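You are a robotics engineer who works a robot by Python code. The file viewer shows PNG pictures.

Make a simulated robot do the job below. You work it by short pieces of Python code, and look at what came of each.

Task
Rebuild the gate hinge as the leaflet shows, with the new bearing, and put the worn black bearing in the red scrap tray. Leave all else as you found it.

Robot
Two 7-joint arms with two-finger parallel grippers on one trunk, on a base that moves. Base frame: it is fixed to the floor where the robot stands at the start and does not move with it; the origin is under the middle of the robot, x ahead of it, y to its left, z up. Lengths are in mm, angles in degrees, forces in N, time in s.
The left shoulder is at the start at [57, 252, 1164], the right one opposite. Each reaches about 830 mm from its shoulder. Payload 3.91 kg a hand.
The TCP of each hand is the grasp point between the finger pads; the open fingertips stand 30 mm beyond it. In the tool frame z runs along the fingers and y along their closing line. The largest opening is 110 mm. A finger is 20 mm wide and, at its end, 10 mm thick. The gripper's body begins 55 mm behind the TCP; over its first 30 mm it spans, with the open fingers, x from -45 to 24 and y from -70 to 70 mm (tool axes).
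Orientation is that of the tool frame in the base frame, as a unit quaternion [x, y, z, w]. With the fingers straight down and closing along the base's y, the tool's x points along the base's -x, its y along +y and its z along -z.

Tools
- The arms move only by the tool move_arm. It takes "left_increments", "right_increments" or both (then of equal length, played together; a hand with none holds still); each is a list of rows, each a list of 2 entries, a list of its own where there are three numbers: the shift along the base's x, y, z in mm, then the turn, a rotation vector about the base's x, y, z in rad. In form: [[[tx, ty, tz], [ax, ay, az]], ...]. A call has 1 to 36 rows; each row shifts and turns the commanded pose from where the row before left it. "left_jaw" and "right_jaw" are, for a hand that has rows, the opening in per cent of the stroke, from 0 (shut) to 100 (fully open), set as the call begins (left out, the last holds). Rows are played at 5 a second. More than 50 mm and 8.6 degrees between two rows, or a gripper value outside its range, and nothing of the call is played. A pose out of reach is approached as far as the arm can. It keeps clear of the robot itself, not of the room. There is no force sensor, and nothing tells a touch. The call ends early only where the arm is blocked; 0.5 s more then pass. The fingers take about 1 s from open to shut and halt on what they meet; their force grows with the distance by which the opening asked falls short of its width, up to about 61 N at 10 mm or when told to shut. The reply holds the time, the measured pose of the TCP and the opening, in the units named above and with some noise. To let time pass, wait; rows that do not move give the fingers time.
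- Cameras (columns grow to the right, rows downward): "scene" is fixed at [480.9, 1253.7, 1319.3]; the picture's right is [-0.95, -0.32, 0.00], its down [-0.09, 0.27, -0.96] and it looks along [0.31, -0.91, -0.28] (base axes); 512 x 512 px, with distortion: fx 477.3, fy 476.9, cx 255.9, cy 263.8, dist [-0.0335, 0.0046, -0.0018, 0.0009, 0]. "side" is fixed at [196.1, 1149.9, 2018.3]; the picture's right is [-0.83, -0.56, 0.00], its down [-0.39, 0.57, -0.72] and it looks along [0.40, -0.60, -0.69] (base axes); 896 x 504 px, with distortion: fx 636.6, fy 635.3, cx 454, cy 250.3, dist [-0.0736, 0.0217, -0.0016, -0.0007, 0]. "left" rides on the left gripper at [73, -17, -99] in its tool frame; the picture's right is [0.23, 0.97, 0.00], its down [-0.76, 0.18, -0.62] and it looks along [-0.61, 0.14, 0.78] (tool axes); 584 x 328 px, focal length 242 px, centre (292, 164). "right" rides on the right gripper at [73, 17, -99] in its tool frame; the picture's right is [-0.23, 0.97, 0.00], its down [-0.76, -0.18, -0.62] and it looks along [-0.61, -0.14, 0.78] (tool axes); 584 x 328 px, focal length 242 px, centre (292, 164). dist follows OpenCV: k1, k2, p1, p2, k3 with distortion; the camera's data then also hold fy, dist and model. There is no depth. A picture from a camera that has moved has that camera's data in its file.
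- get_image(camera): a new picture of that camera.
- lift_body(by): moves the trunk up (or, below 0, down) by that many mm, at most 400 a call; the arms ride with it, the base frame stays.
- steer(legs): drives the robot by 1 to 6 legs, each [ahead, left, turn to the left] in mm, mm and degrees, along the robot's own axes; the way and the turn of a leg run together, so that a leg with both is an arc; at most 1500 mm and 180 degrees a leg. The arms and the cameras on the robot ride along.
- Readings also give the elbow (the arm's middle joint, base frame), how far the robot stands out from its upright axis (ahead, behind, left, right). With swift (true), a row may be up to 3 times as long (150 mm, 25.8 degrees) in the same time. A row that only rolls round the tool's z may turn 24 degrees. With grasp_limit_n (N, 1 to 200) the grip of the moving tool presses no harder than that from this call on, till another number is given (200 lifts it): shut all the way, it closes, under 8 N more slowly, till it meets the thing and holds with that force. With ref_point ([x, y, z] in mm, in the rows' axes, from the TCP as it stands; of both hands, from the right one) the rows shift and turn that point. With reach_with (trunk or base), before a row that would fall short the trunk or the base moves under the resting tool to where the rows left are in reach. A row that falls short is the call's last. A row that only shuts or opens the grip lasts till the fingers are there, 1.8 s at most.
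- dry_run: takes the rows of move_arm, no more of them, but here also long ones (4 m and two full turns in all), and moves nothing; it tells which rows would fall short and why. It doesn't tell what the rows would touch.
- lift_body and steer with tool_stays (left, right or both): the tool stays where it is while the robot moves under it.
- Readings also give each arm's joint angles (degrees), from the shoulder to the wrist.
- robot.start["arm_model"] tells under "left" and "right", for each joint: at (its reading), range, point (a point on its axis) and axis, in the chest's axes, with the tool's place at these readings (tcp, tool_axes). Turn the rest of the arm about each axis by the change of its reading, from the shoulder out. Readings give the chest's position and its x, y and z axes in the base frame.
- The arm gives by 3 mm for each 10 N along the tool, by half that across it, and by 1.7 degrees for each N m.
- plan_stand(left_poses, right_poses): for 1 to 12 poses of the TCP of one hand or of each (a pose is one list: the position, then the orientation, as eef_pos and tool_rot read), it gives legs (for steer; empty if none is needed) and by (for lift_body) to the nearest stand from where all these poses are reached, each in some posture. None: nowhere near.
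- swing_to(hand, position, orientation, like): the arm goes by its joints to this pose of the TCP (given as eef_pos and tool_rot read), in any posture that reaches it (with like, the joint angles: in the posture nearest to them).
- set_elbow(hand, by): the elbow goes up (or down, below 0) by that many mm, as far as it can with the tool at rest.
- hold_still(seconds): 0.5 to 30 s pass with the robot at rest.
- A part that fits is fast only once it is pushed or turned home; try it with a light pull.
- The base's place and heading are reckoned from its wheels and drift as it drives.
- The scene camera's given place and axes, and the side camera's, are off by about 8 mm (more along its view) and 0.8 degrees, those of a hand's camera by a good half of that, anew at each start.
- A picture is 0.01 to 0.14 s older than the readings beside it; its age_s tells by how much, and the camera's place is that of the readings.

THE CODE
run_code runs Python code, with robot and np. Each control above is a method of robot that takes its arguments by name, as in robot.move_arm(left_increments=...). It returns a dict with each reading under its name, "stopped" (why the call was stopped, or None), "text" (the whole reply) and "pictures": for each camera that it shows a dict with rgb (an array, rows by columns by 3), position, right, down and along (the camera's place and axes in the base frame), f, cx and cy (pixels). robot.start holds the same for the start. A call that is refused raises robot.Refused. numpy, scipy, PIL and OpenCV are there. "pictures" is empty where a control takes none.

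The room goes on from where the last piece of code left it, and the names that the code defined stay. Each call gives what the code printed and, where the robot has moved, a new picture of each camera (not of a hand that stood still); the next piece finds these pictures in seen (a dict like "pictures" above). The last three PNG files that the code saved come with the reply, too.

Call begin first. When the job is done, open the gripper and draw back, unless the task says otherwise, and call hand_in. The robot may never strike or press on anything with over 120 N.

Request:
begin()

```text
The code runs in /workdir/runs/start0.
time: 0.0
left_eef_pos: [300.5, 210.0, 1223.8]
left_tool_rot: [-0.001, 1.0, -0.001, 0.001]
left_width: 110.2
left_joint angles: [4.4, 132.5, 61.2, 124.5, -39.1, 90.4, -115.0]
left_elbow: [153.1, 483.2, 1389.6]
right_eef_pos: [360.5, -62.1, 1280.7]
right_tool_rot: [0.001, 1.0, 0.0, 0.0]
right_width: 109.7
right_joint angles: [147.0, 20.7, -74.2, 96.6, -53.8, 110.6, -92.8]
right_elbow: [320.3, -342.5, 1344.4]
trunk travel left (down, up): [-425.0, 89.0]
robot x, y, heading: [-1.2, -3.1, -0.1]
stands out: [416.0, 280.0, 555.0, 411.0]
chest position: [37.8, -1.0, 1171.9]
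chest axes: [[0.913, 0.0, -0.4079], [0.0, 1.0, 0.0], [0.4079, 0.0, 0.913]]
at 0 s; pictures: scene, right, left, side
```

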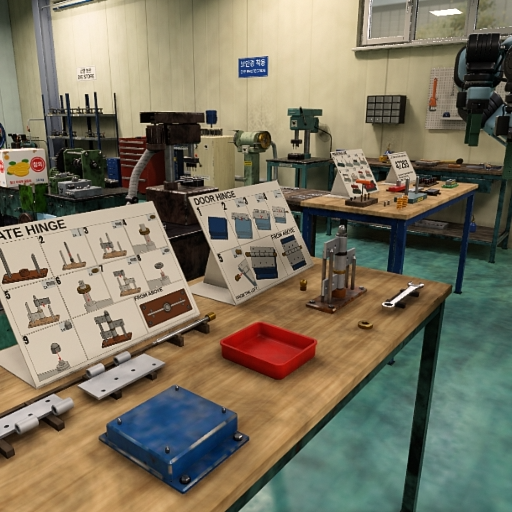

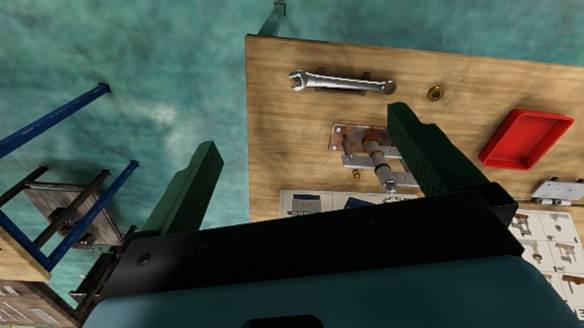

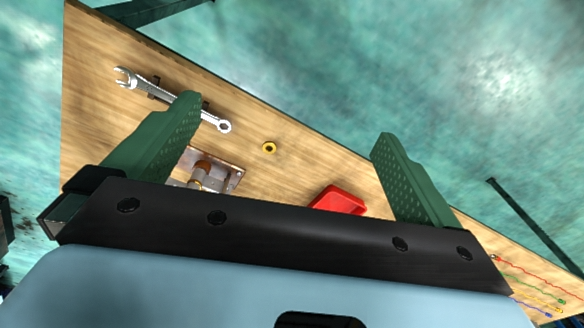

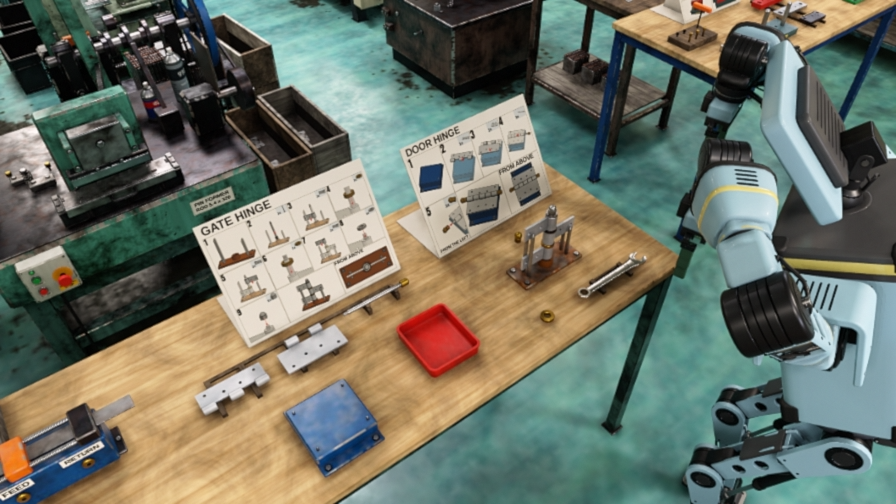

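```python
from PIL import Image
import os, json
print(os.getcwd())
print(robot.start.keys())
for k,v in robot.start['pictures'].items():
    print(k, {a:b for a,b in v.items() if a!='rgb'}, v['rgb'].shape)
print(robot.start['arm_model'])
def crop(img, box, s, name):
    im=Image.fromarray(img).crop(box); im=im.resize((im.width*s, im.height*s), Image.LANCZOS); im.save(name); 
P=robot.start['pictures']
crop(P['scene']['rgb'],(0,190,210,400),5,'a.png')
crop(P['side']['rgb'],(180,150,420,350),5,'b.png')
crop(P['side']['rgb'],(480,180,680,340),5,'c.png')
```

```text
/workdir/runs/start0
dict_keys(['stopped', 'text', 'time', 'left_eef_pos', 'left_tool_rot', 'left_width', 'left_joint angles', 'left_elbow', 'right_eef_pos', 'right_tool_rot', 'right_width', 'right_joint angles', 'right_elbow', 'trunk travel left (down, up)', 'robot x, y, heading', 'stands out', 'chest position', 'chest axes', 'pictures', 'arm_model'])
scene {'position': array([ 480.9, 1253.7, 1319.3]), 'right': array([-0.947 , -0.3212,  0.    ]), 'down': array([-0.0901,  0.2658, -0.9598]), 'along': array([ 0.3083, -0.9089, -0.2806]), 'f': 477.3, 'cx': 255.9, 'cy': 263.8, 'fy': 476.9, 'dist': array([-0.0335,  0.0046, -0.0018,  0.0009,  0.    ]), 'model': 'radial', 'age_s': 0.048} (512, 512, 3)
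right {'position': array([ 286.8,  -46.1, 1380.2]), 'right': array([0.2293, 0.9733, 0.0015]), 'down': array([ 0.7618, -0.1804,  0.6222]), 'along': array([ 0.6059, -0.1416, -0.7829]), 'f': 242.3, 'cx': 292.0, 'cy': 164.0, 'age_s': 0.044} (328, 584, 3)
left {'position': array([ 227.1,  192.7, 1320.9]), 'right': array([-2.277e-01,  9.737e-01, -2.000e-04]), 'down': array([0.7611, 0.1782, 0.6238]), 'along': array([ 0.6074,  0.1419, -0.7816]), 'f': 242.3, 'cx': 292.0, 'cy': 164.0, 'age_s': 0.027} (328, 584, 3)
side {'position': array([ 196.1, 1149.9, 2018.3]), 'right': array([-0.8275, -0.5614,  0.    ]), 'down': array([-0.3892,  0.5737, -0.7207]), 'along': array([ 0.4046, -0.5964, -0.6932]), 'f': 636.6, 'cx': 454.0, 'cy': 250.3, 'fy': 635.3, 'dist': array([-0.0736,  0.0217, -0.0016, -0.0007,  0.    ]), 'model': 'radial', 'age_s': 0.067} (504, 896, 3)
{'left': {'at': [4.35, 132.47, 61.25, 124.53, -39.08, 90.37, -114.96], 'range': [[-66.0, 170.0], [-23.0, 147.0], [-147.0, 147.0], [2.0, 144.0], [-164.0, 164.0], [-115.0, 115.0], [-172.0, 172.0]], 'point': [[20.0, 182.0, 0.0], [20.0, 252.0, 0.0], [14.9, 325.6, 67.2], [15.9, 479.7, 244.5], [59.7, 398.8, 290.4], [139.8, 209.6, 327.9], [162.3, 209.6, 277.7]], 'axis': [[0.0, -1.0, 0.0], [0.9971, 0.0, 0.0759], [0.0512, -0.7376, -0.6733], [0.9011, 0.3248, -0.2873], [-0.3838, 0.9058, -0.1796], [0.8267, 0.4237, 0.3702], [-0.4089, 0.0006, 0.9126]], 'slides': [False, False, False, False, False, False, False], 'tcp': [217.5, 209.5, 154.5], 'tool_axes': [[-0.9126, -0.0019, -0.4089], [-0.0015, 1.0, -0.0013], [0.4089, -0.0006, -0.9126]]}, 'right': {'at': [147.03, 20.73, -74.19, 96.56, -53.81, 110.59, -92.78], 'range': [[-66.0, 170.0], [-23.0, 147.0], [-147.0, 147.0], [2.0, 144.0], [-164.0, 164.0], [-115.0, 115.0], [-172.0, 172.0]], 'point': [[20.0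, -182.0, 0.0], [20.0, -252.0, 0.0], [70.8, -287.3, 78.3], [188.1, -342.8, 274.2], [193.2, -258.4, 332.6], [172.0, -63.2, 403.9], [194.5, -63.1, 353.7]], 'axis': [[0.0, -1.0, 0.0], [0.839, 0.0, -0.5442], [0.509, -0.3539, 0.7847], [-0.8597, -0.2548, 0.4427], [-0.1011, 0.9344, 0.3414], [-0.9117, 0.0503, -0.4077], [0.4083, 0.0014, -0.9128]], 'slides': [False, False, False, False, False, False, False], 'tcp': [249.6, -62.9, 230.5], 'tool_axes': [[-0.9128, 0.0018, -0.4083], [0.0011, 1.0, 0.0021], [0.4083, 0.0014, -0.9128]]}}
at 0 s; pictures: a.png, b.png, c.png
```

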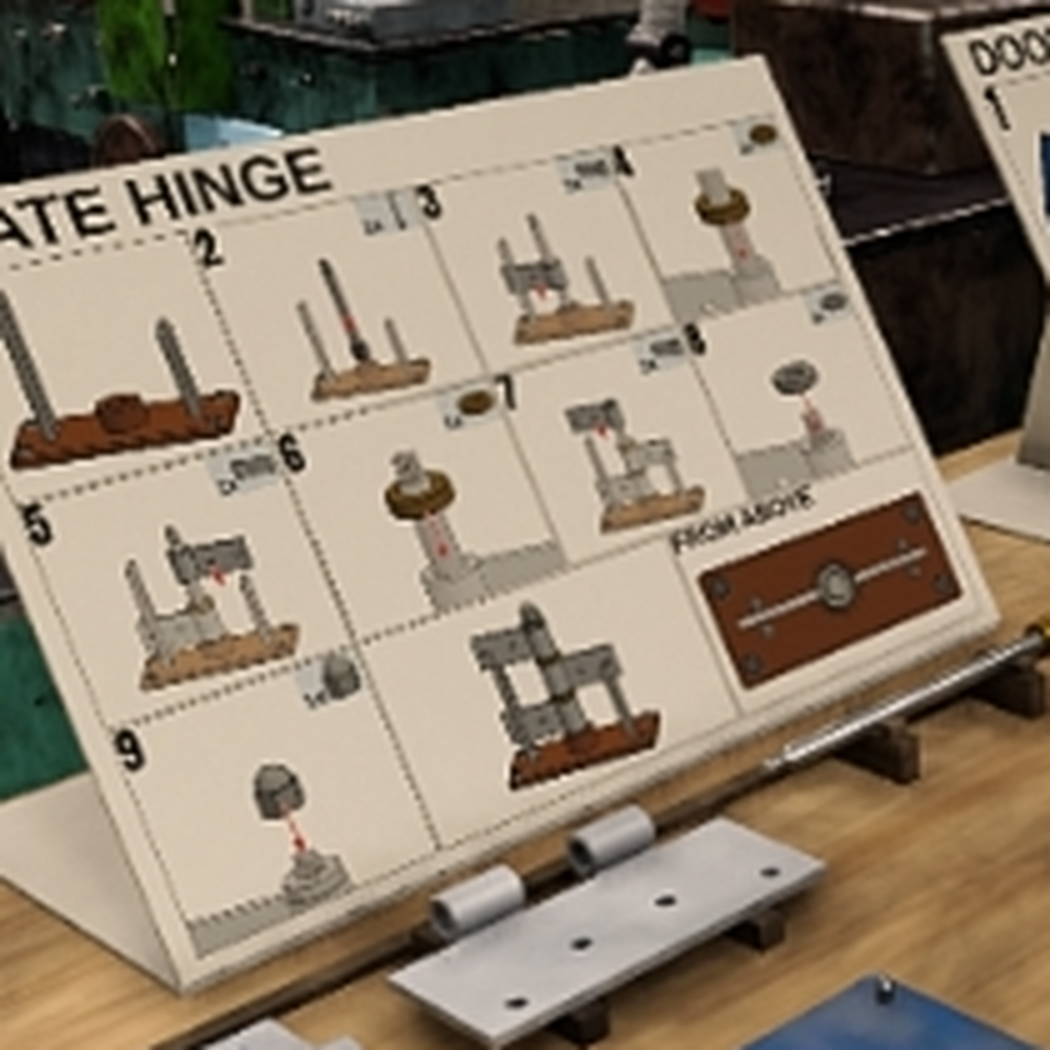

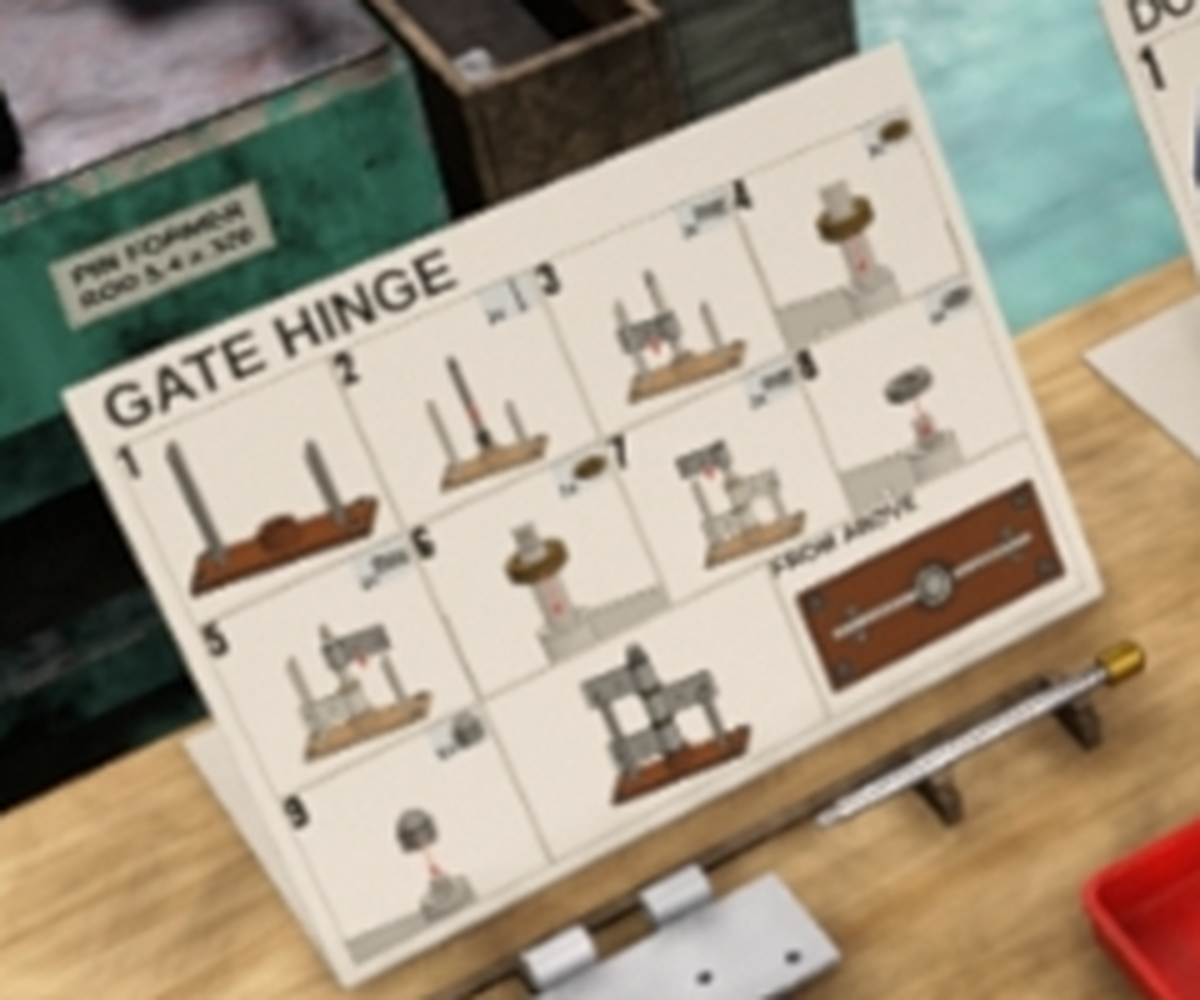

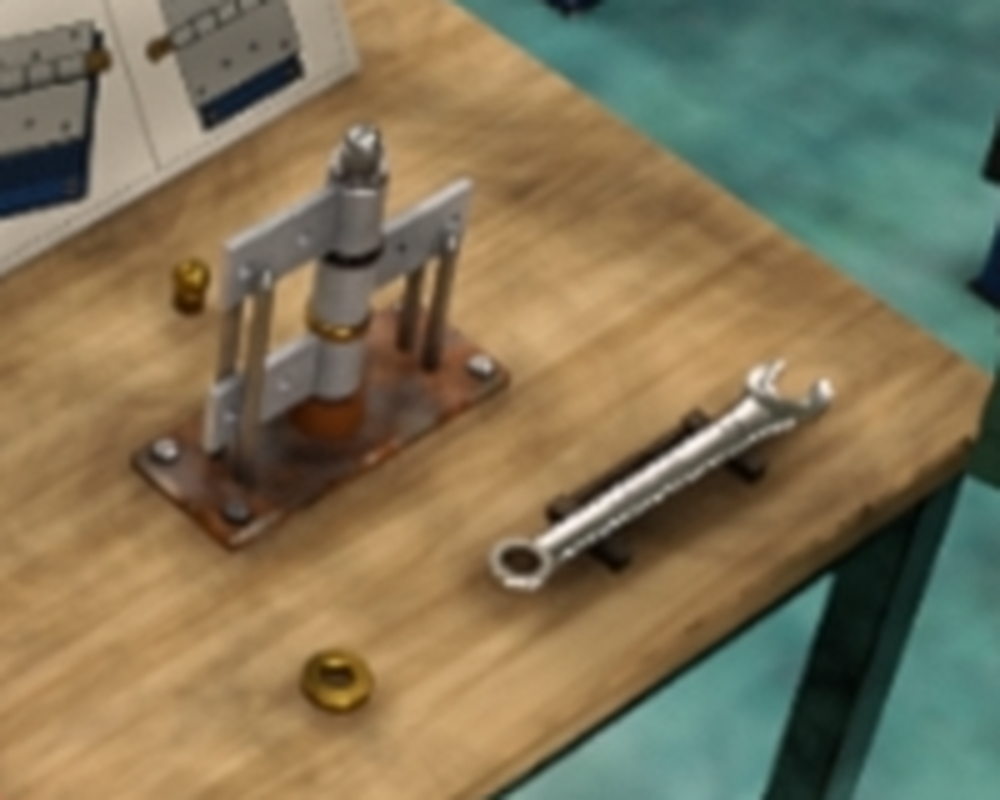

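```python
import cv2
crop(P['scene']['rgb'],(280,205,440,345),7,'a.png')
crop(P['right']['rgb'],(270,50,470,210),6,'b.png')
crop(P['left']['rgb'],(90,50,300,210),6,'c.png')
def ray(c,u,v):
    if 'dist' in c:
        K=np.array([[c['f'],0,c['cx']],[0,c.get('fy',c['f']),c['cy']],[0,0,1]])
        x,y=cv2.undistortPoints(np.array([[[u,v]]],float),K,np.array(c['dist'],float))[0,0]
    else:
        x=(u-c['cx'])/c['f']; y=(v-c['cy'])/c['f']
    d=np.array(c['right'])*x+np.array(c['down'])*y+np.array(c['along'])
    return np.array(c['position'],float), d/np.linalg.norm(d)
def proj(c,p):
    d=np.array(p,float)-c['position']; x=d@c['right']; y=d@c['down']; z=d@c['along']
    x/=z;y/=z
    if 'dist' in c:
        k1,k2,p1,p2,k3=c['dist']; r2=x*x+y*y; s=1+k1*r2+k2*r2*r2+k3*r2**3
        x,y=x*s+2*p1*x*y+p2*(r2+2*x*x), y*s+p1*(r2+2*y*y)+2*p2*x*y
    return np.array([c['cx']+c['f']*x, c['cy']+c.get('fy',c['f'])*y])
def tri(obs):
    A=np.zeros((3,3));b=np.zeros(3)
    for c,u,v in obs:
        o,d=ray(c,u,v); M=np.eye(3)-np.outer(d,d); A+=M;b+=M@o
    p=np.linalg.solve(A,b)
    return p,[np.round(proj(c,p)-[u,v],1) for c,u,v in obs]
def onz(c,u,v,z):
    o,d=ray(c,u,v); return o+d*(z-o[2])/d[2]
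print('bearing',tri([(P['scene'],366,324),(P['side'],547,316),(P['right'],435,93),(P['left'],268.5,147.5)]))
print('nut top',tri([(P['scene'],342,226),(P['side'],552.5,206),(P['right'],391,189)]))
print('ring end',tri([(P['scene'],388,304),(P['side'],584,292),(P['right'],389,87),(P['left'],224,126)]))
print('table corner',tri([(P['scene'],452,286),(P['right'],246,35),(P['left'],65,0)]))
```

```text
bearing (array([560.22535566, 213.09799412, 866.75012308]), [array([2.4, 5. ]), array([ 1.8, -2.2]), array([ 0.4, -1.1]), array([-0.7,  5.2])])
nut top (array([ 648.98365124,   64.36075098, 1060.73582731]), [array([2.1, 4.9]), array([ 1.2, -1.9]), array([2.5, 5.5])])
ring end (array([516.75797489, 110.68718324, 883.44731632]), [array([3.2, 4.9]), array([ 1.3, -1.8]), array([ 1. , -0.7]), array([-1.8,  5.9])])
table corner (array([ 354.67165326, -149.7800899 ,  869.31223647]), [array([2.7, 2.1]), array([ 0.2, -2.6]), array([-3. ,  8.1])])
at 0 s; pictures: a.png, b.png, c.png
```

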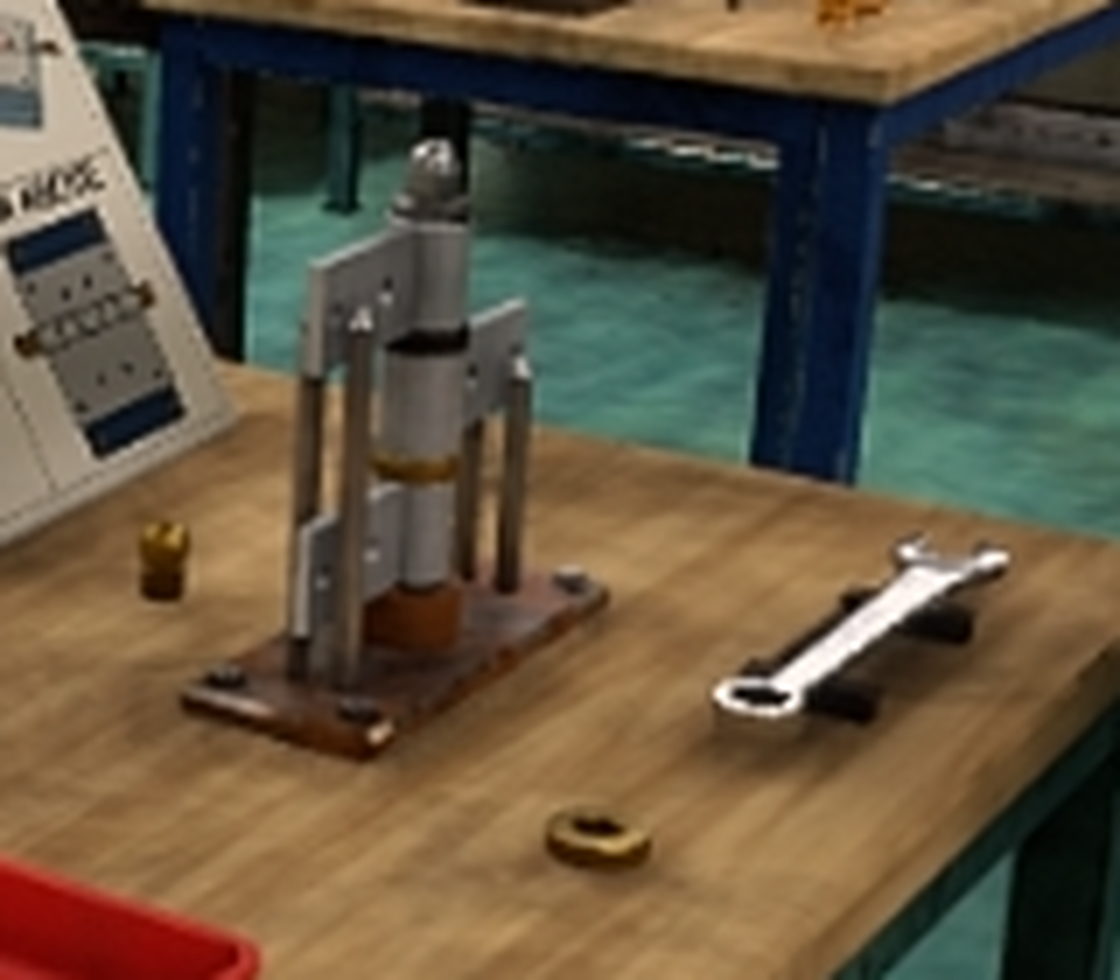

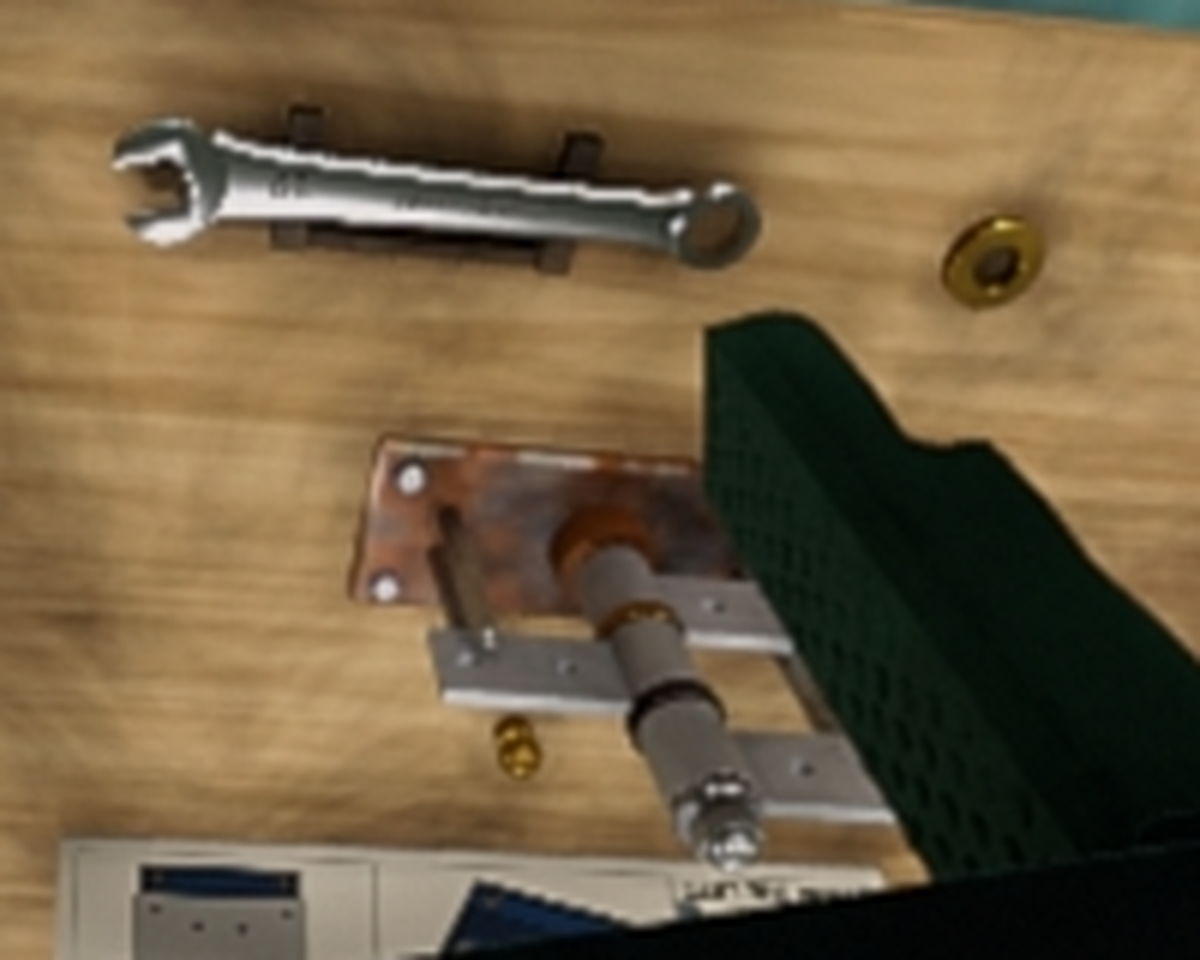

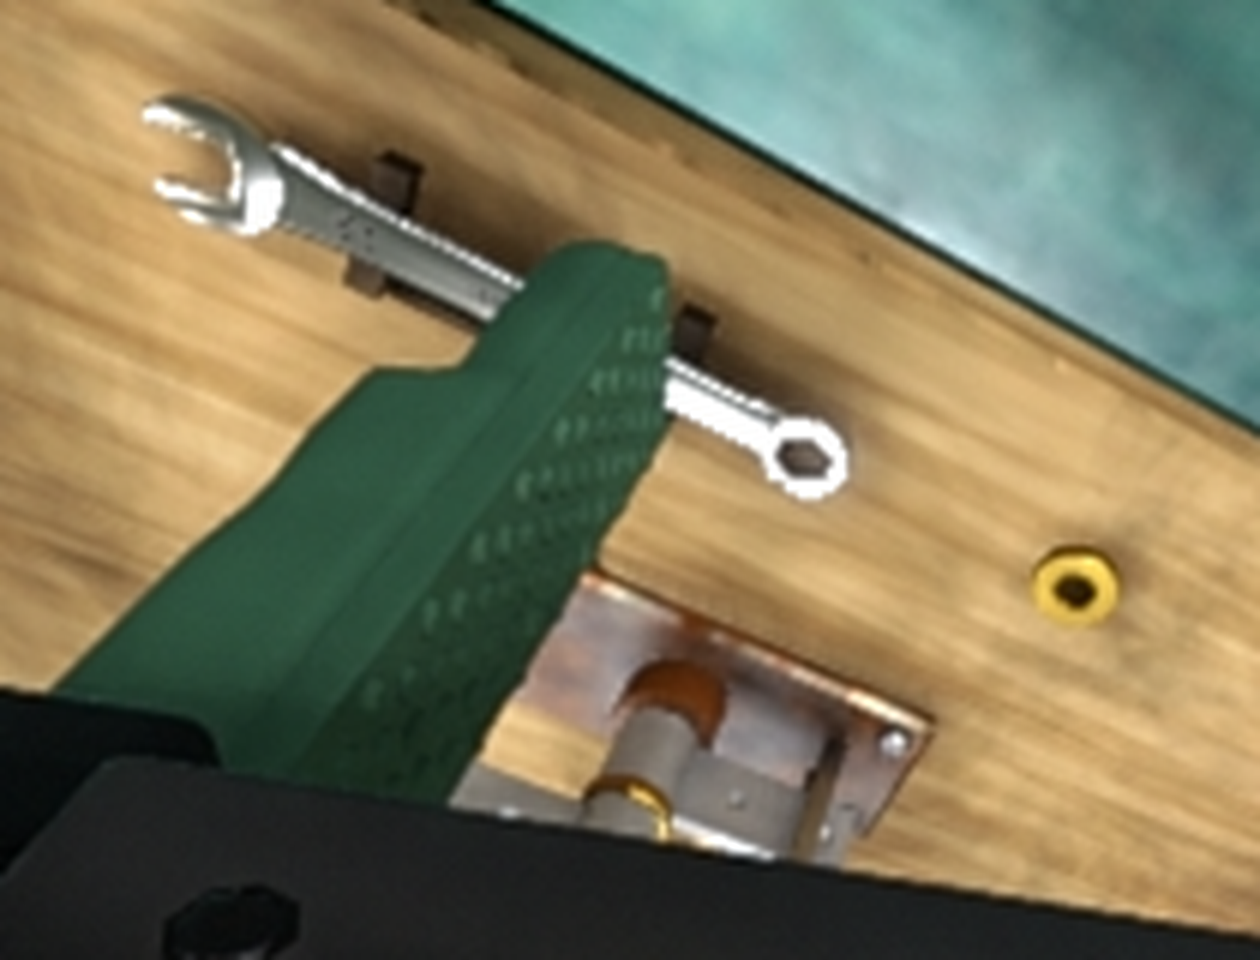

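```python
S,D,R_,L_=P['scene'],P['side'],P['right'],P['left']
for n,o in {'gate TR':[(S,153,201),(D,360,158)],'gate BR':[(S,200,315),(D,401,269)],'gate BL':[(S,36,388),(D,250,347)],
 'door TL':[(S,188,196),(D,400,149)],'door TR':[(S,276,180),(D,523,94)],'door BR':[(S,313,265),(D,552,195)],'door BL':[(S,236,305),(D,443,258)],
 'brass small':[(S,303,282),(D,518,235),(R_,356,176)],'tray c':[(S,268,350),(D,438,340),(R_,527,140)],
 'open end':[(S,418,285),(D,638,258),(R_,297,81),(L_,124,77)]}.items():
    p,e=tri(o); print(n,p.round(0),e)
for u,v in [(680,256),(560,340),(340,500),(545,168)]:
    print(onz(D,u,v,862).round(0))
for u,v in [(246,35),(583,65),(250,215)]: print(onz(R_,u,v,862).round(0))
from scipy.spatial.transform import Rotation as Rot
r=robot.hold_still(seconds=0.5); print(r['text'])
for i in range(4):
    r=robot.get_image(camera='left'); print(r.keys()); print(r['text'])
```

```text
gate TR [1071.  262. 1143.] [array([2. , 0.7]), array([-2. , -0.8])]
gate BR [936. 305. 886.] [array([2.4, 1. ]), array([-2.2, -1.2])]
gate BL [1066.  691.  883.] [array([3.4, 0.7]), array([-2.5, -0.6])]
door TL [1015.  183. 1146.] [array([2.7, 1. ]), array([-2.8, -1.3])]
door TR [ 900. -204. 1148.] [array([2.5, 1. ]), array([-2.8, -1.6])]
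door BR [ 763. -163.  892.] [array([3. , 1.3]), array([-3. , -2.1])]
door BL [878. 210. 882.] [array([3.6, 1.5]), array([-3.3, -2. ])]
brass small [754.  27. 890.] [array([2. , 3.8]), array([ 0.2, -3. ]), array([1.4, 1.9])]
tray c [728. 435. 887.] [array([2.4, 2. ]), array([-1.4, -1.8]), array([0.4, 0.4])]
open end [453. -72. 885.] [array([1. , 2.8]), array([ 0.8, -1.7]), array([ 0.8, -3.9]), array([-2.2,  6.2])]
[ 368. -159.  862.]
[503. 265. 862.]
[667. 837. 862.]
[ 845. -299.  862.]
[ 360. -153.  862.]
[572. 505. 862.]
[ 864. -323.  862.]
time: 0.5
left_eef_pos: [300.5, 210.0, 1223.9]
left_tool_rot: [-0.001, 1.0, -0.001, 0.001]
left_width: 110.2
left_joint angles: [4.4, 132.5, 61.3, 124.5, -39.1, 90.4, -115.0]
left_elbow: [153.1, 483.2, 1389.6]
right_eef_pos: [360.5, -62.1, 1280.6]
right_tool_rot: [0.001, 1.0, 0.0, 0.0]
right_width: 109.7
right_joint angles: [147.0, 20.7, -74.2, 96.6, -53.8, 110.6, -92.8]
right_elbow: [320.3, -342.5, 1344.4]
trunk travel left (down, up): [-425.0, 89.0]
robot x, y, heading: [-1.2, -3.1, -0.1]
stands out: [416.0, 280.0, 555.0, 411.0]
chest position: [37.8, -1.0, 1171.9]
chest axes: [[0.913, 0.0, -0.4079], [0.0, 1.0, 0.0], [0.4079, 0.0, 0.913]]
dict_keys(['stopped', 'text', 'taken', 'pictures'])
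taken
dict_keys(['stopped', 'text', 'taken', 'pictures'])
taken
dict_keys(['stopped', 'text', 'taken', 'pictures'])
taken
dict_keys(['stopped', 'text', 'taken', 'pictures'])
taken
at 1 s; pictures: scene, side
```

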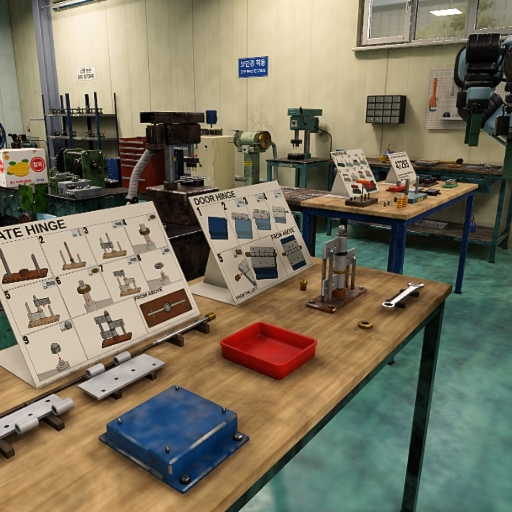

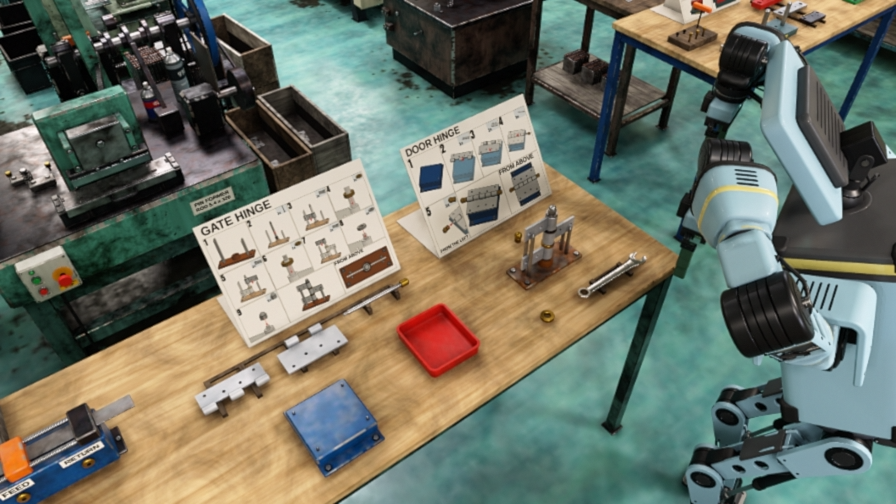

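```python
import pickle
for u,v,z in [(684,490,100),(700,410,100),(612,430,0),(690,470,150),(700,500,50)]: print(onz(D,u,v,z).round(0))
print(onz(S,410,511,0).round(0))
def Rdown(yaw=0,pitch=0,roll=0):
    # tool down; yaw about base z; pitch>0 tilts the fingers forward (away from camera side)
    R0=np.array([[-1,0,0],[0,1,0],[0,0,-1.]])
    return Rot.from_euler('z',yaw,degrees=True).as_matrix()@Rot.from_euler('y',-pitch,degrees=True).as_matrix()@Rot.from_euler('x',roll,degrees=True).as_matrix()@R0
def q(Rm): return list(Rot.from_matrix(Rm).as_quat())
print(robot.plan_stand(right_poses=[[648,64,1070]+q(Rdown(0)),[648,64,1170]+q(Rdown(0)),[485,20,900]+q(Rdown(70)),[728,435,950]+q(Rdown(0))])['text'])
print(robot.plan_stand(left_poses=[[648,64,1070]+q(Rdown(0)),[648,64,1170]+q(Rdown(0)),[728,435,950]+q(Rdown(0))])['text'])
crop(D['rgb'],(596,300,896,504),4,'a.png')
```

```text
[ 95.  -0. 100.]
[ 152. -315.  100.]
[ 387. -136.    0.]
[105. -45. 150.]
[ 37. -26.  50.]
[ 399. -214.    0.]
legs: [[225.0, 450.0, 0.0]]
by: 0.0
legs: [[150.0, 75.0, 0.0], [0.0, 0.0, -15.0]]
by: 0.0
at 1 s; pictures: scene, side, a.png
```

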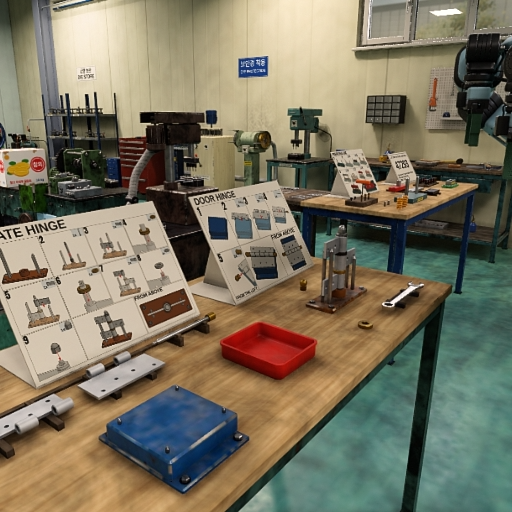

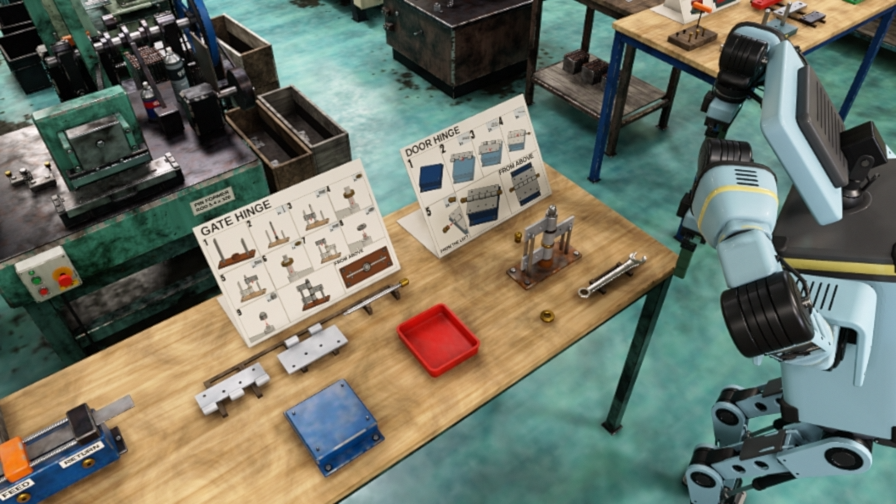

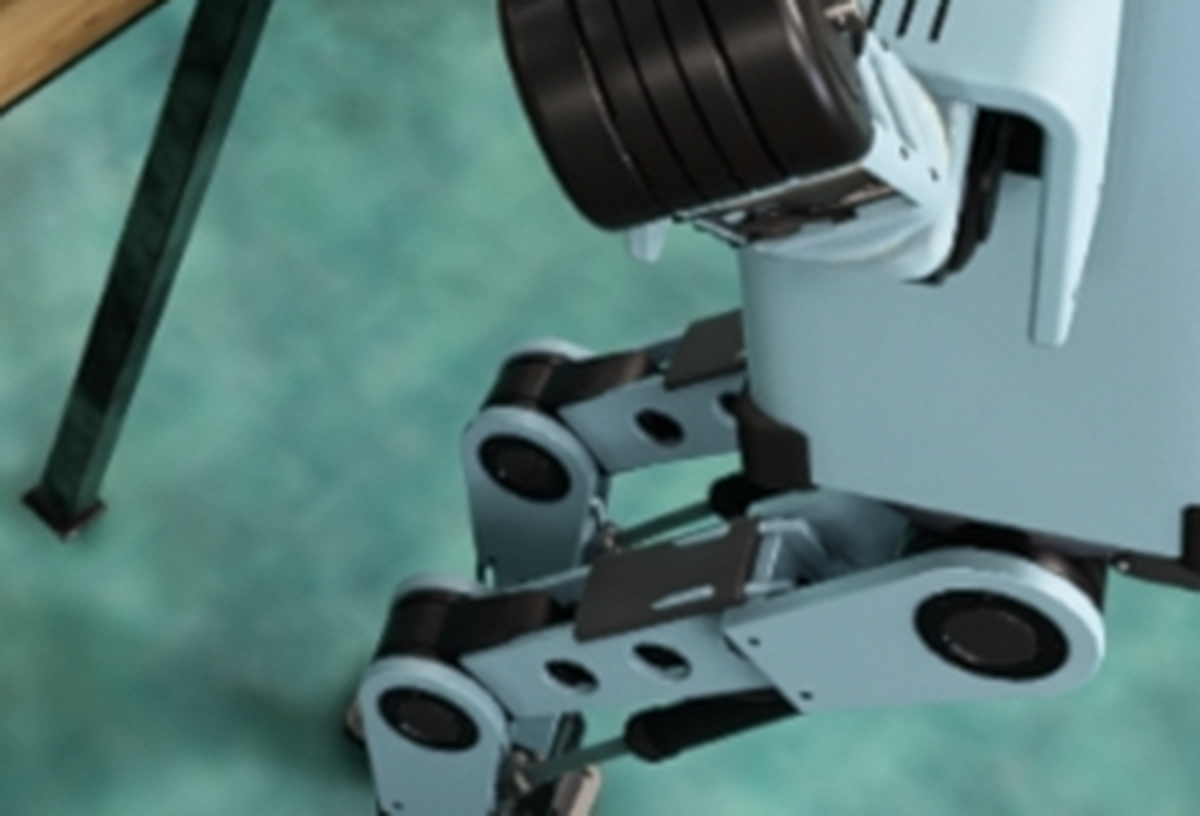

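```python
r=robot.steer(legs=[[0,0,-18],[140,260,0]]); print(r['text'])
```

```text
time: 4.7
left_eef_pos: [563.2, 309.3, 1223.5]
left_tool_rot: [0.153, 0.988, -0.001, 0.001]
left_width: 110.2
left_joint angles: [4.4, 132.5, 61.2, 124.5, -39.1, 90.4, -115.0]
left_elbow: [506.8, 611.8, 1386.2]
right_eef_pos: [538.0, 32.5, 1280.9]
right_tool_rot: [0.155, 0.988, 0.001, 0.0]
right_width: 109.7
right_joint angles: [147.0, 20.7, -74.2, 96.6, -53.8, 110.6, -92.8]
right_elbow: [413.4, -226.5, 1344.6]
trunk travel left (down, up): [-425.0, 89.0]
robot x, y, heading: [218.1, 196.6, -17.8]
stands out: [416.0, 280.0, 555.0, 411.0]
chest position: [250.2, 190.2, 1171.7]
chest axes: [[0.869, -0.2799, -0.408], [0.3064, 0.9519, -0.0004], [0.3885, -0.1247, 0.913]]
at 5 s; pictures: scene, right, left, side
```

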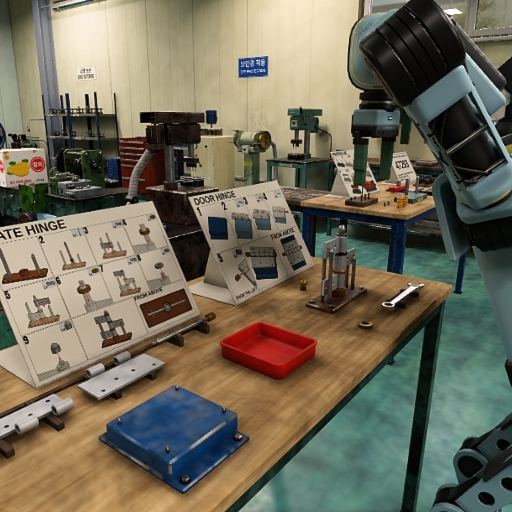

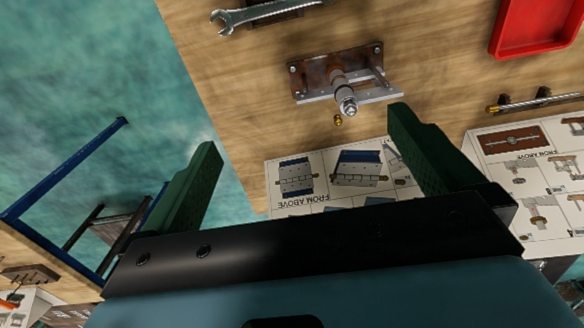

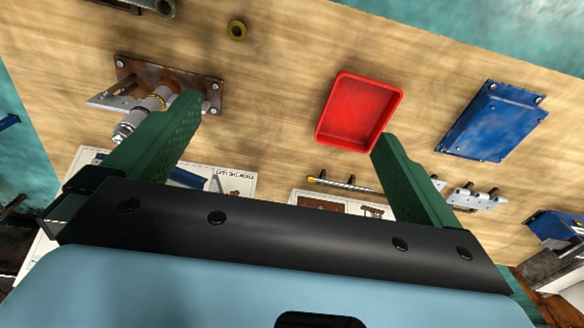

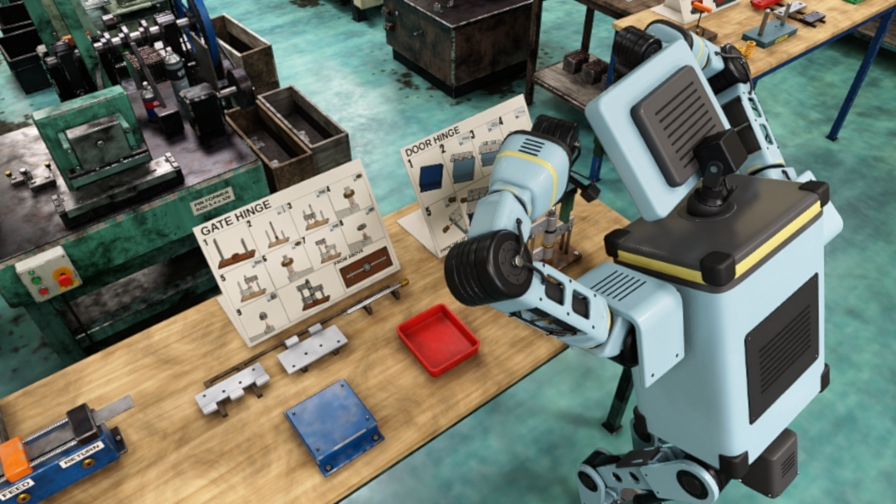

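```python
ST=dict(r)
def upd(r):
    global ST
    if 'left_eef_pos' in r: ST=dict(r)
    if r.get('stopped'): print('STOPPED:',r['stopped'])
    return r
def pose(h): return np.array(ST[h+'_eef_pos'],float), Rot.from_quat(ST[h+'_tool_rot']).as_matrix()
def show(h):
    p,Rm=pose(h); yaw=np.degrees(np.arctan2(-Rm[0,1],Rm[1,1]))
    print(h,'t',ST['time'],p.round(1),'yaw %.1f'%yaw,'z',Rm[:,2].round(3),'w',ST[h+'_width'],'J',np.round(ST[h+'_joint angles'],0))
def rows_to(p0,R0,p1,R1,step=30,astep=7):
    dp=np.array(p1,float)-p0; rv=Rot.from_matrix(R1@R0.T).as_rotvec()
    n=int(max(1,np.ceil(np.linalg.norm(dp)/step),np.ceil(np.degrees(np.linalg.norm(rv))/astep)))
    return [[list(map(float,dp/n)),list(map(float,rv/n))] for _ in range(n)]
def play(h,rows,jaw=None,**kw):
    r=None
    for i in range(0,len(rows),36):
        a={h+'_increments':rows[i:i+36]}
        if jaw is not None: a[h+'_jaw']=float(jaw)
        r=upd(robot.move_arm(**a,**kw))
        if r.get('stopped'): break
    return r
def go(h,p=None,Rm=None,jaw=None,step=30,astep=7,quiet=False,**kw):
    p0,R0=pose(h)
    r=play(h,rows_to(p0,R0,p0 if p is None else p,R0 if Rm is None else Rm,step,astep),jaw,**kw)
    if not quiet: show(h)
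    return r
def dry(h,p,Rm):
    p0,R0=pose(h); print(robot.dry_run(**{h+'_increments':rows_to(p0,R0,p,Rm,48,8.4)})['text'])
SHOTS={}
def snap(cam,name=None,n=1):
    cs=[robot.get_image(camera=cam)['pictures'][cam] for _ in range(n)]
    c=dict(cs[-1]); c['rgb']=np.mean([k['rgb'].astype(float) for k in cs],0).round().astype(np.uint8)
    for k in ('position','right','down','along'): c[k]=np.mean([np.array(x[k]) for x in cs],0)
    c['cam']=cam
    if cam in('left','right'): c['tp'],c['tR']=pose(cam); c['w']=ST[cam+'_width']
    if name: SHOTS[name]=c
    return c
def view(c,name,box=None,s=2,flip=False):
    im=Image.fromarray(c['rgb'])
    if box: im=im.crop(box)
    im=im.resize((int(im.width*s),int(im.height*s)),Image.BICUBIC)
    if flip: im=im.rotate(180)
    im.save(name)
HD=-17.8
nn=np.array([np.cos(np.radians(HD)),np.sin(np.radians(HD)),0]); uu=np.array([-nn[1],nn[0],0]); zz=np.array([0,0,1.])
def T(n,u,z): return nn*n+uu*u+zz*z
def toT(p): return np.array([p@nn,p@uu,p[2]]).round(1)
print(toT(pose('left')[0]),toT(pose('right')[0]),toT(np.array([1070,480,1010])))
dry('left',T(660,790,1170),Rdown(HD-13,15))
```

```text
[ 441.7  466.7 1223.5] [ 502.3  195.4 1280.9] [ 872.   784.1 1010. ]
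left hand would fall short: row 8, 9 (row 8: joint 7 at its end (1 is at the shoulder); short by 16.0 mm and 1.0 degrees; another posture of the arm reaches the last pose; with reach_with the robot looks for a place from which the rows are in reach)
at 5 s; pictures: scene, side
```

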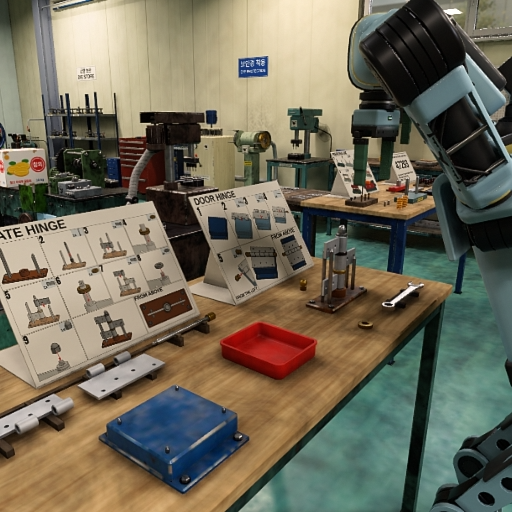

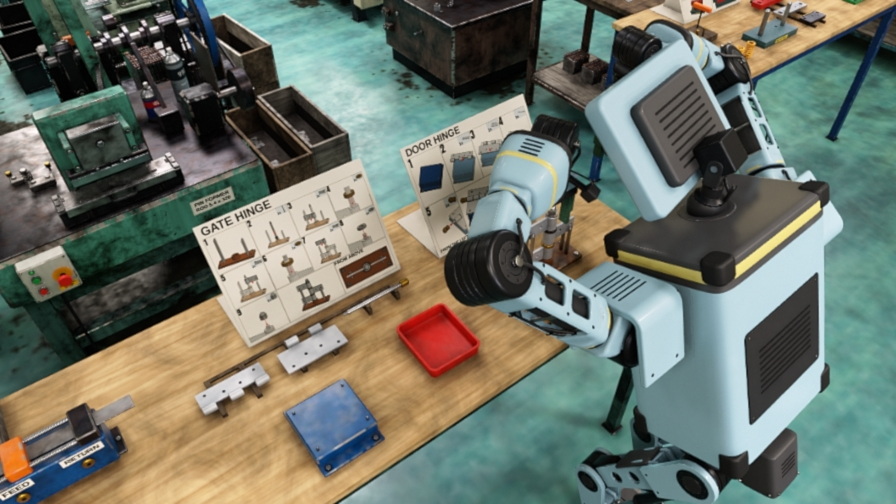

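```python
from scipy.optimize import least_squares
AM=robot.start['arm_model']
def fk(h,J,st=None):
    st=st or ST; m=AM[h]; Rm=np.eye(3); t=np.zeros(3); pts=[]
    for i in range(7):
        a=np.array(m['axis'][i]); a/=np.linalg.norm(a); p=np.array(m['point'][i])
        pts.append(Rm@p+t)
        Ri=Rot.from_rotvec(a*np.radians(J[i]-m['at'][i])).as_matrix()
        t=t+Rm@(p-Ri@p); Rm=Rm@Ri
    C=np.array(st['chest axes']).T; c=np.array(st['chest position'])
    return C@(Rm@np.array(m['tcp'])+t)+c, C@Rm@np.array(m['tool_axes']).T, [C@x+c for x in pts]
def ik(h,p,Rm,J0=None,wm=0.02):
    J0=np.array(ST[h+'_joint angles'] if J0 is None else J0,float); rg=np.array(AM[h]['range'])
    def f(J):
        a,b,_=fk(h,J); return np.r_[a-p,Rot.from_matrix(b@Rm.T).as_rotvec()*200,(J-J0)*wm]
    s=least_squares(f,np.clip(J0,rg[:,0]+1,rg[:,1]-1),bounds=(rg[:,0],rg[:,1]))
    return s.x.round(0),round(float(np.linalg.norm(s.fun[:6])),1),toT(fk(h,s.x)[2][3])
for h in('left','right'): print(fk(h,ST[h+'_joint angles'])[0],pose(h)[0])
for h in('left','right'):
  for yaw in (0,-90 if h=='right' else 90):
    for P_ in (T(597,260,1075),T(455,170,900),T(468,375,895)):
        print(h,yaw,toT(P_),ik(h,P_,Rdown(HD+yaw)))
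print(ik('left',T(660,790,1170),Rdown(HD+13,15)))
```

```text
[ 563.59995498  309.5855116  1224.08594444] [ 563.2  309.3 1223.5]
[ 537.25609724   31.88115881 1279.96609008] [ 538.    32.5 1280.9]
left 0 [ 597.  260. 1075.] (array([ -52.,  147.,   90.,  113.,  -78.,   77., -100.]), 82.1, array([ 485.6,  665.4, 1233.6]))
left 0 [455. 170. 900.] (array([ -66.,  147.,   76.,  132., -103.,   54.,  -79.]), 145.9, array([ 493.6,  666.2, 1155.6]))
left 0 [468. 375. 895.] (array([ -60.,  147.,   68.,  133., -100.,   73.,  -79.]), 0.0, array([ 492.5,  667.3, 1181.1]))
left 90 [ 597.  260. 1075.] (array([-52., 147.,  90., 113., -78.,  77., -10.]), 82.2, array([ 485.6,  665.4, 1233.6]))
left 90 [455. 170. 900.] (array([ -66.,  147.,   76.,  132., -103.,   54.,   11.]), 145.9, array([ 493.6,  666.2, 1155.6]))
left 90 [468. 375. 895.] (array([ -60.,  147.,   68.,  133., -100.,   73.,   11.]), 0.0, array([ 492.5,  667.3, 1181. ]))
right 0 [ 597.  260. 1075.] (array([128.,  13., -90.,  93., -76.,  92., -99.]), 0.0, array([ 519.5,  -38.1, 1244.6]))
right 0 [455. 170. 900.] (array([ 109.,   29., -101.,  132., -102.,   83.,  -76.]), 0.0, array([ 501. , -132.3, 1132.3]))
right 0 [468. 375. 895.] (array([ 113.,   -8., -103.,   98.,  -93.,   78.,  -74.]), 0.0, array([ 524. ,   79.1, 1152.6]))
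right -90 [ 597.  260. 1075.] (array([136.,  12., -99.,  93., -69.,  85., -12.]), 0.0, array([ 508.2,  -35.1, 1281.6]))
right -90 [455. 170. 900.] (array([ 102.,   30.,  -94.,  132., -104.,   90.,   13.]), 0.0, array([ 493.9, -136.1, 1099.1]))
right -90 [468. 375. 895.] (array([ 111.,   -7., -101.,   98.,  -94.,   80.,   16.]), 0.0, array([ 523.9,   76.8, 1141.6]))
(array([  -8.,  118.,   41.,   80.,  -73.,   85., -159.]), 0.0, array([ 309.3,  795.5, 1296.2]))
at 5 s; pictures: none, as the robot has not moved
```

```python
dry('left',T(660,720,1150),Rdown(HD+8,15))
r=go('left',T(660,720,1150),Rdown(HD+8,15),step=35)
c=snap('left','leaf1',3); view(c,'a.png',s=2.5,flip=True)
```

```text
every row is in reach
left t 7.3 [ 848.3  484.3 1151.8] yaw -10.0 z [ 0.251 -0.042 -0.967] w 110.2 J [ -12.  118.   46.   90.  -75.   83. -152.]
at 7 s; pictures: scene, left, side, a.png
```

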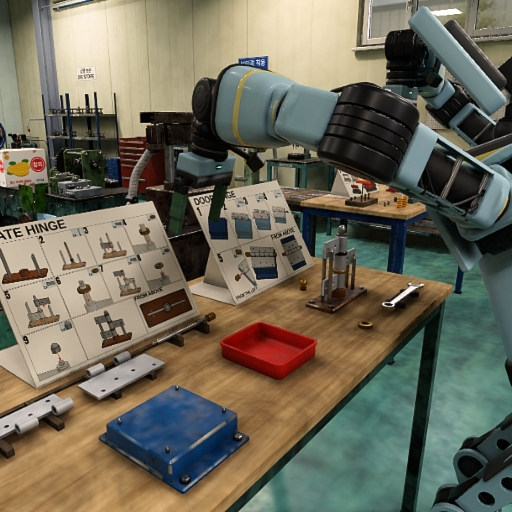

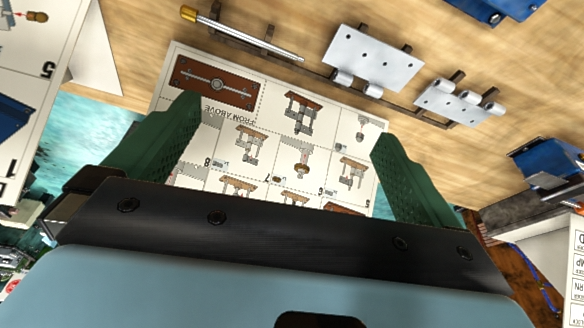

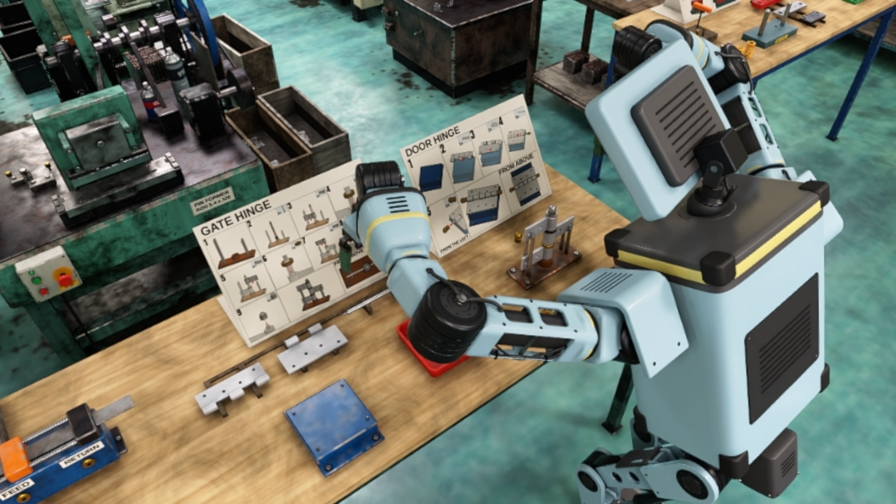

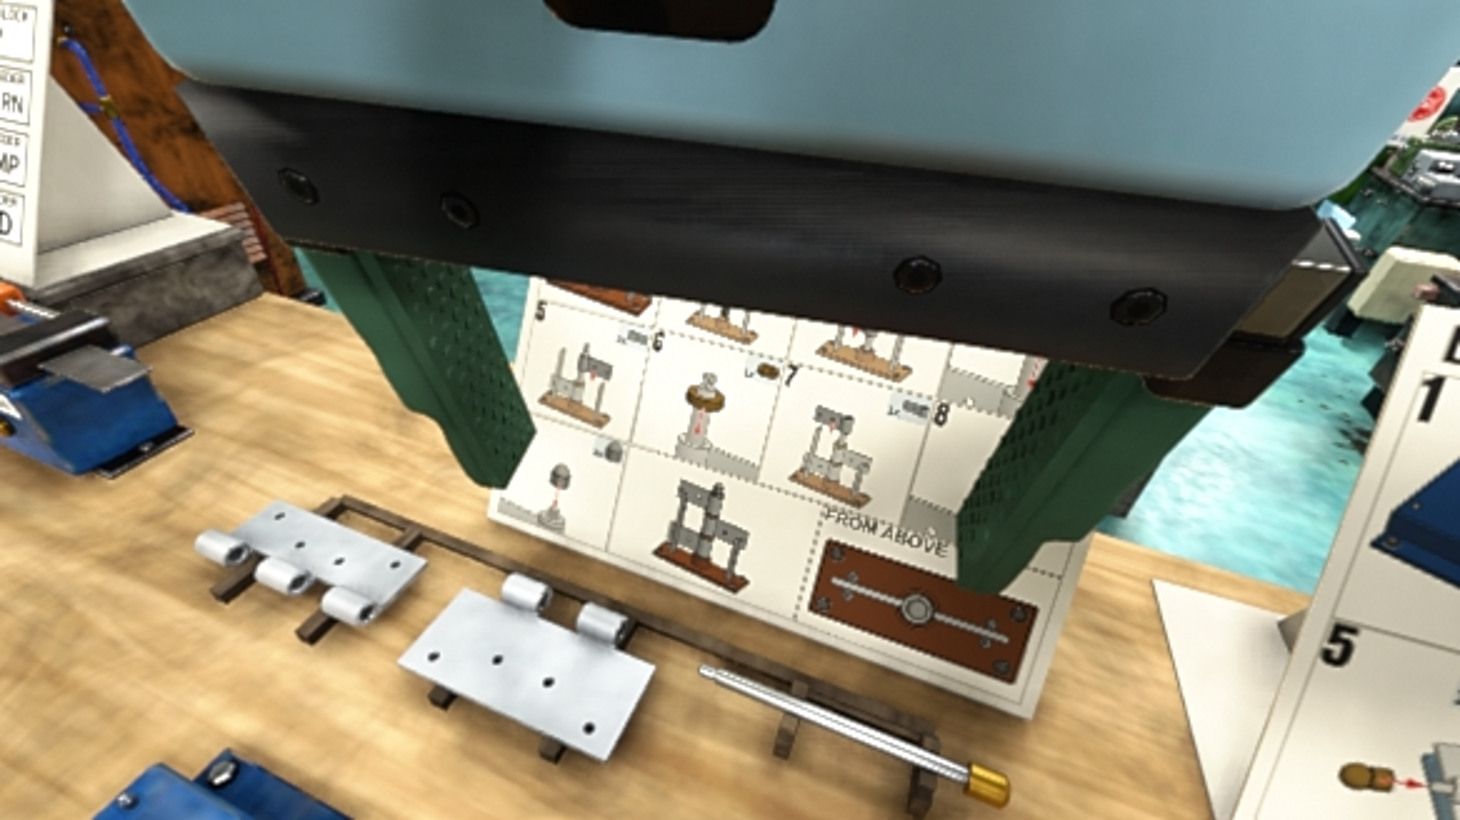

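```python
tp,tR=T(790,750,1110),Rdown(HD+3,40)
print(ik('left',tp,tR)); dry('left',tp,tR)
```

```text
(array([ -28.,  121.,   49.,   79.,  -84.,   48., -159.]), 0.0, array([ 361.9,  781.9, 1265.8]))
every row is in reach
at 7 s; pictures: scene, side
```

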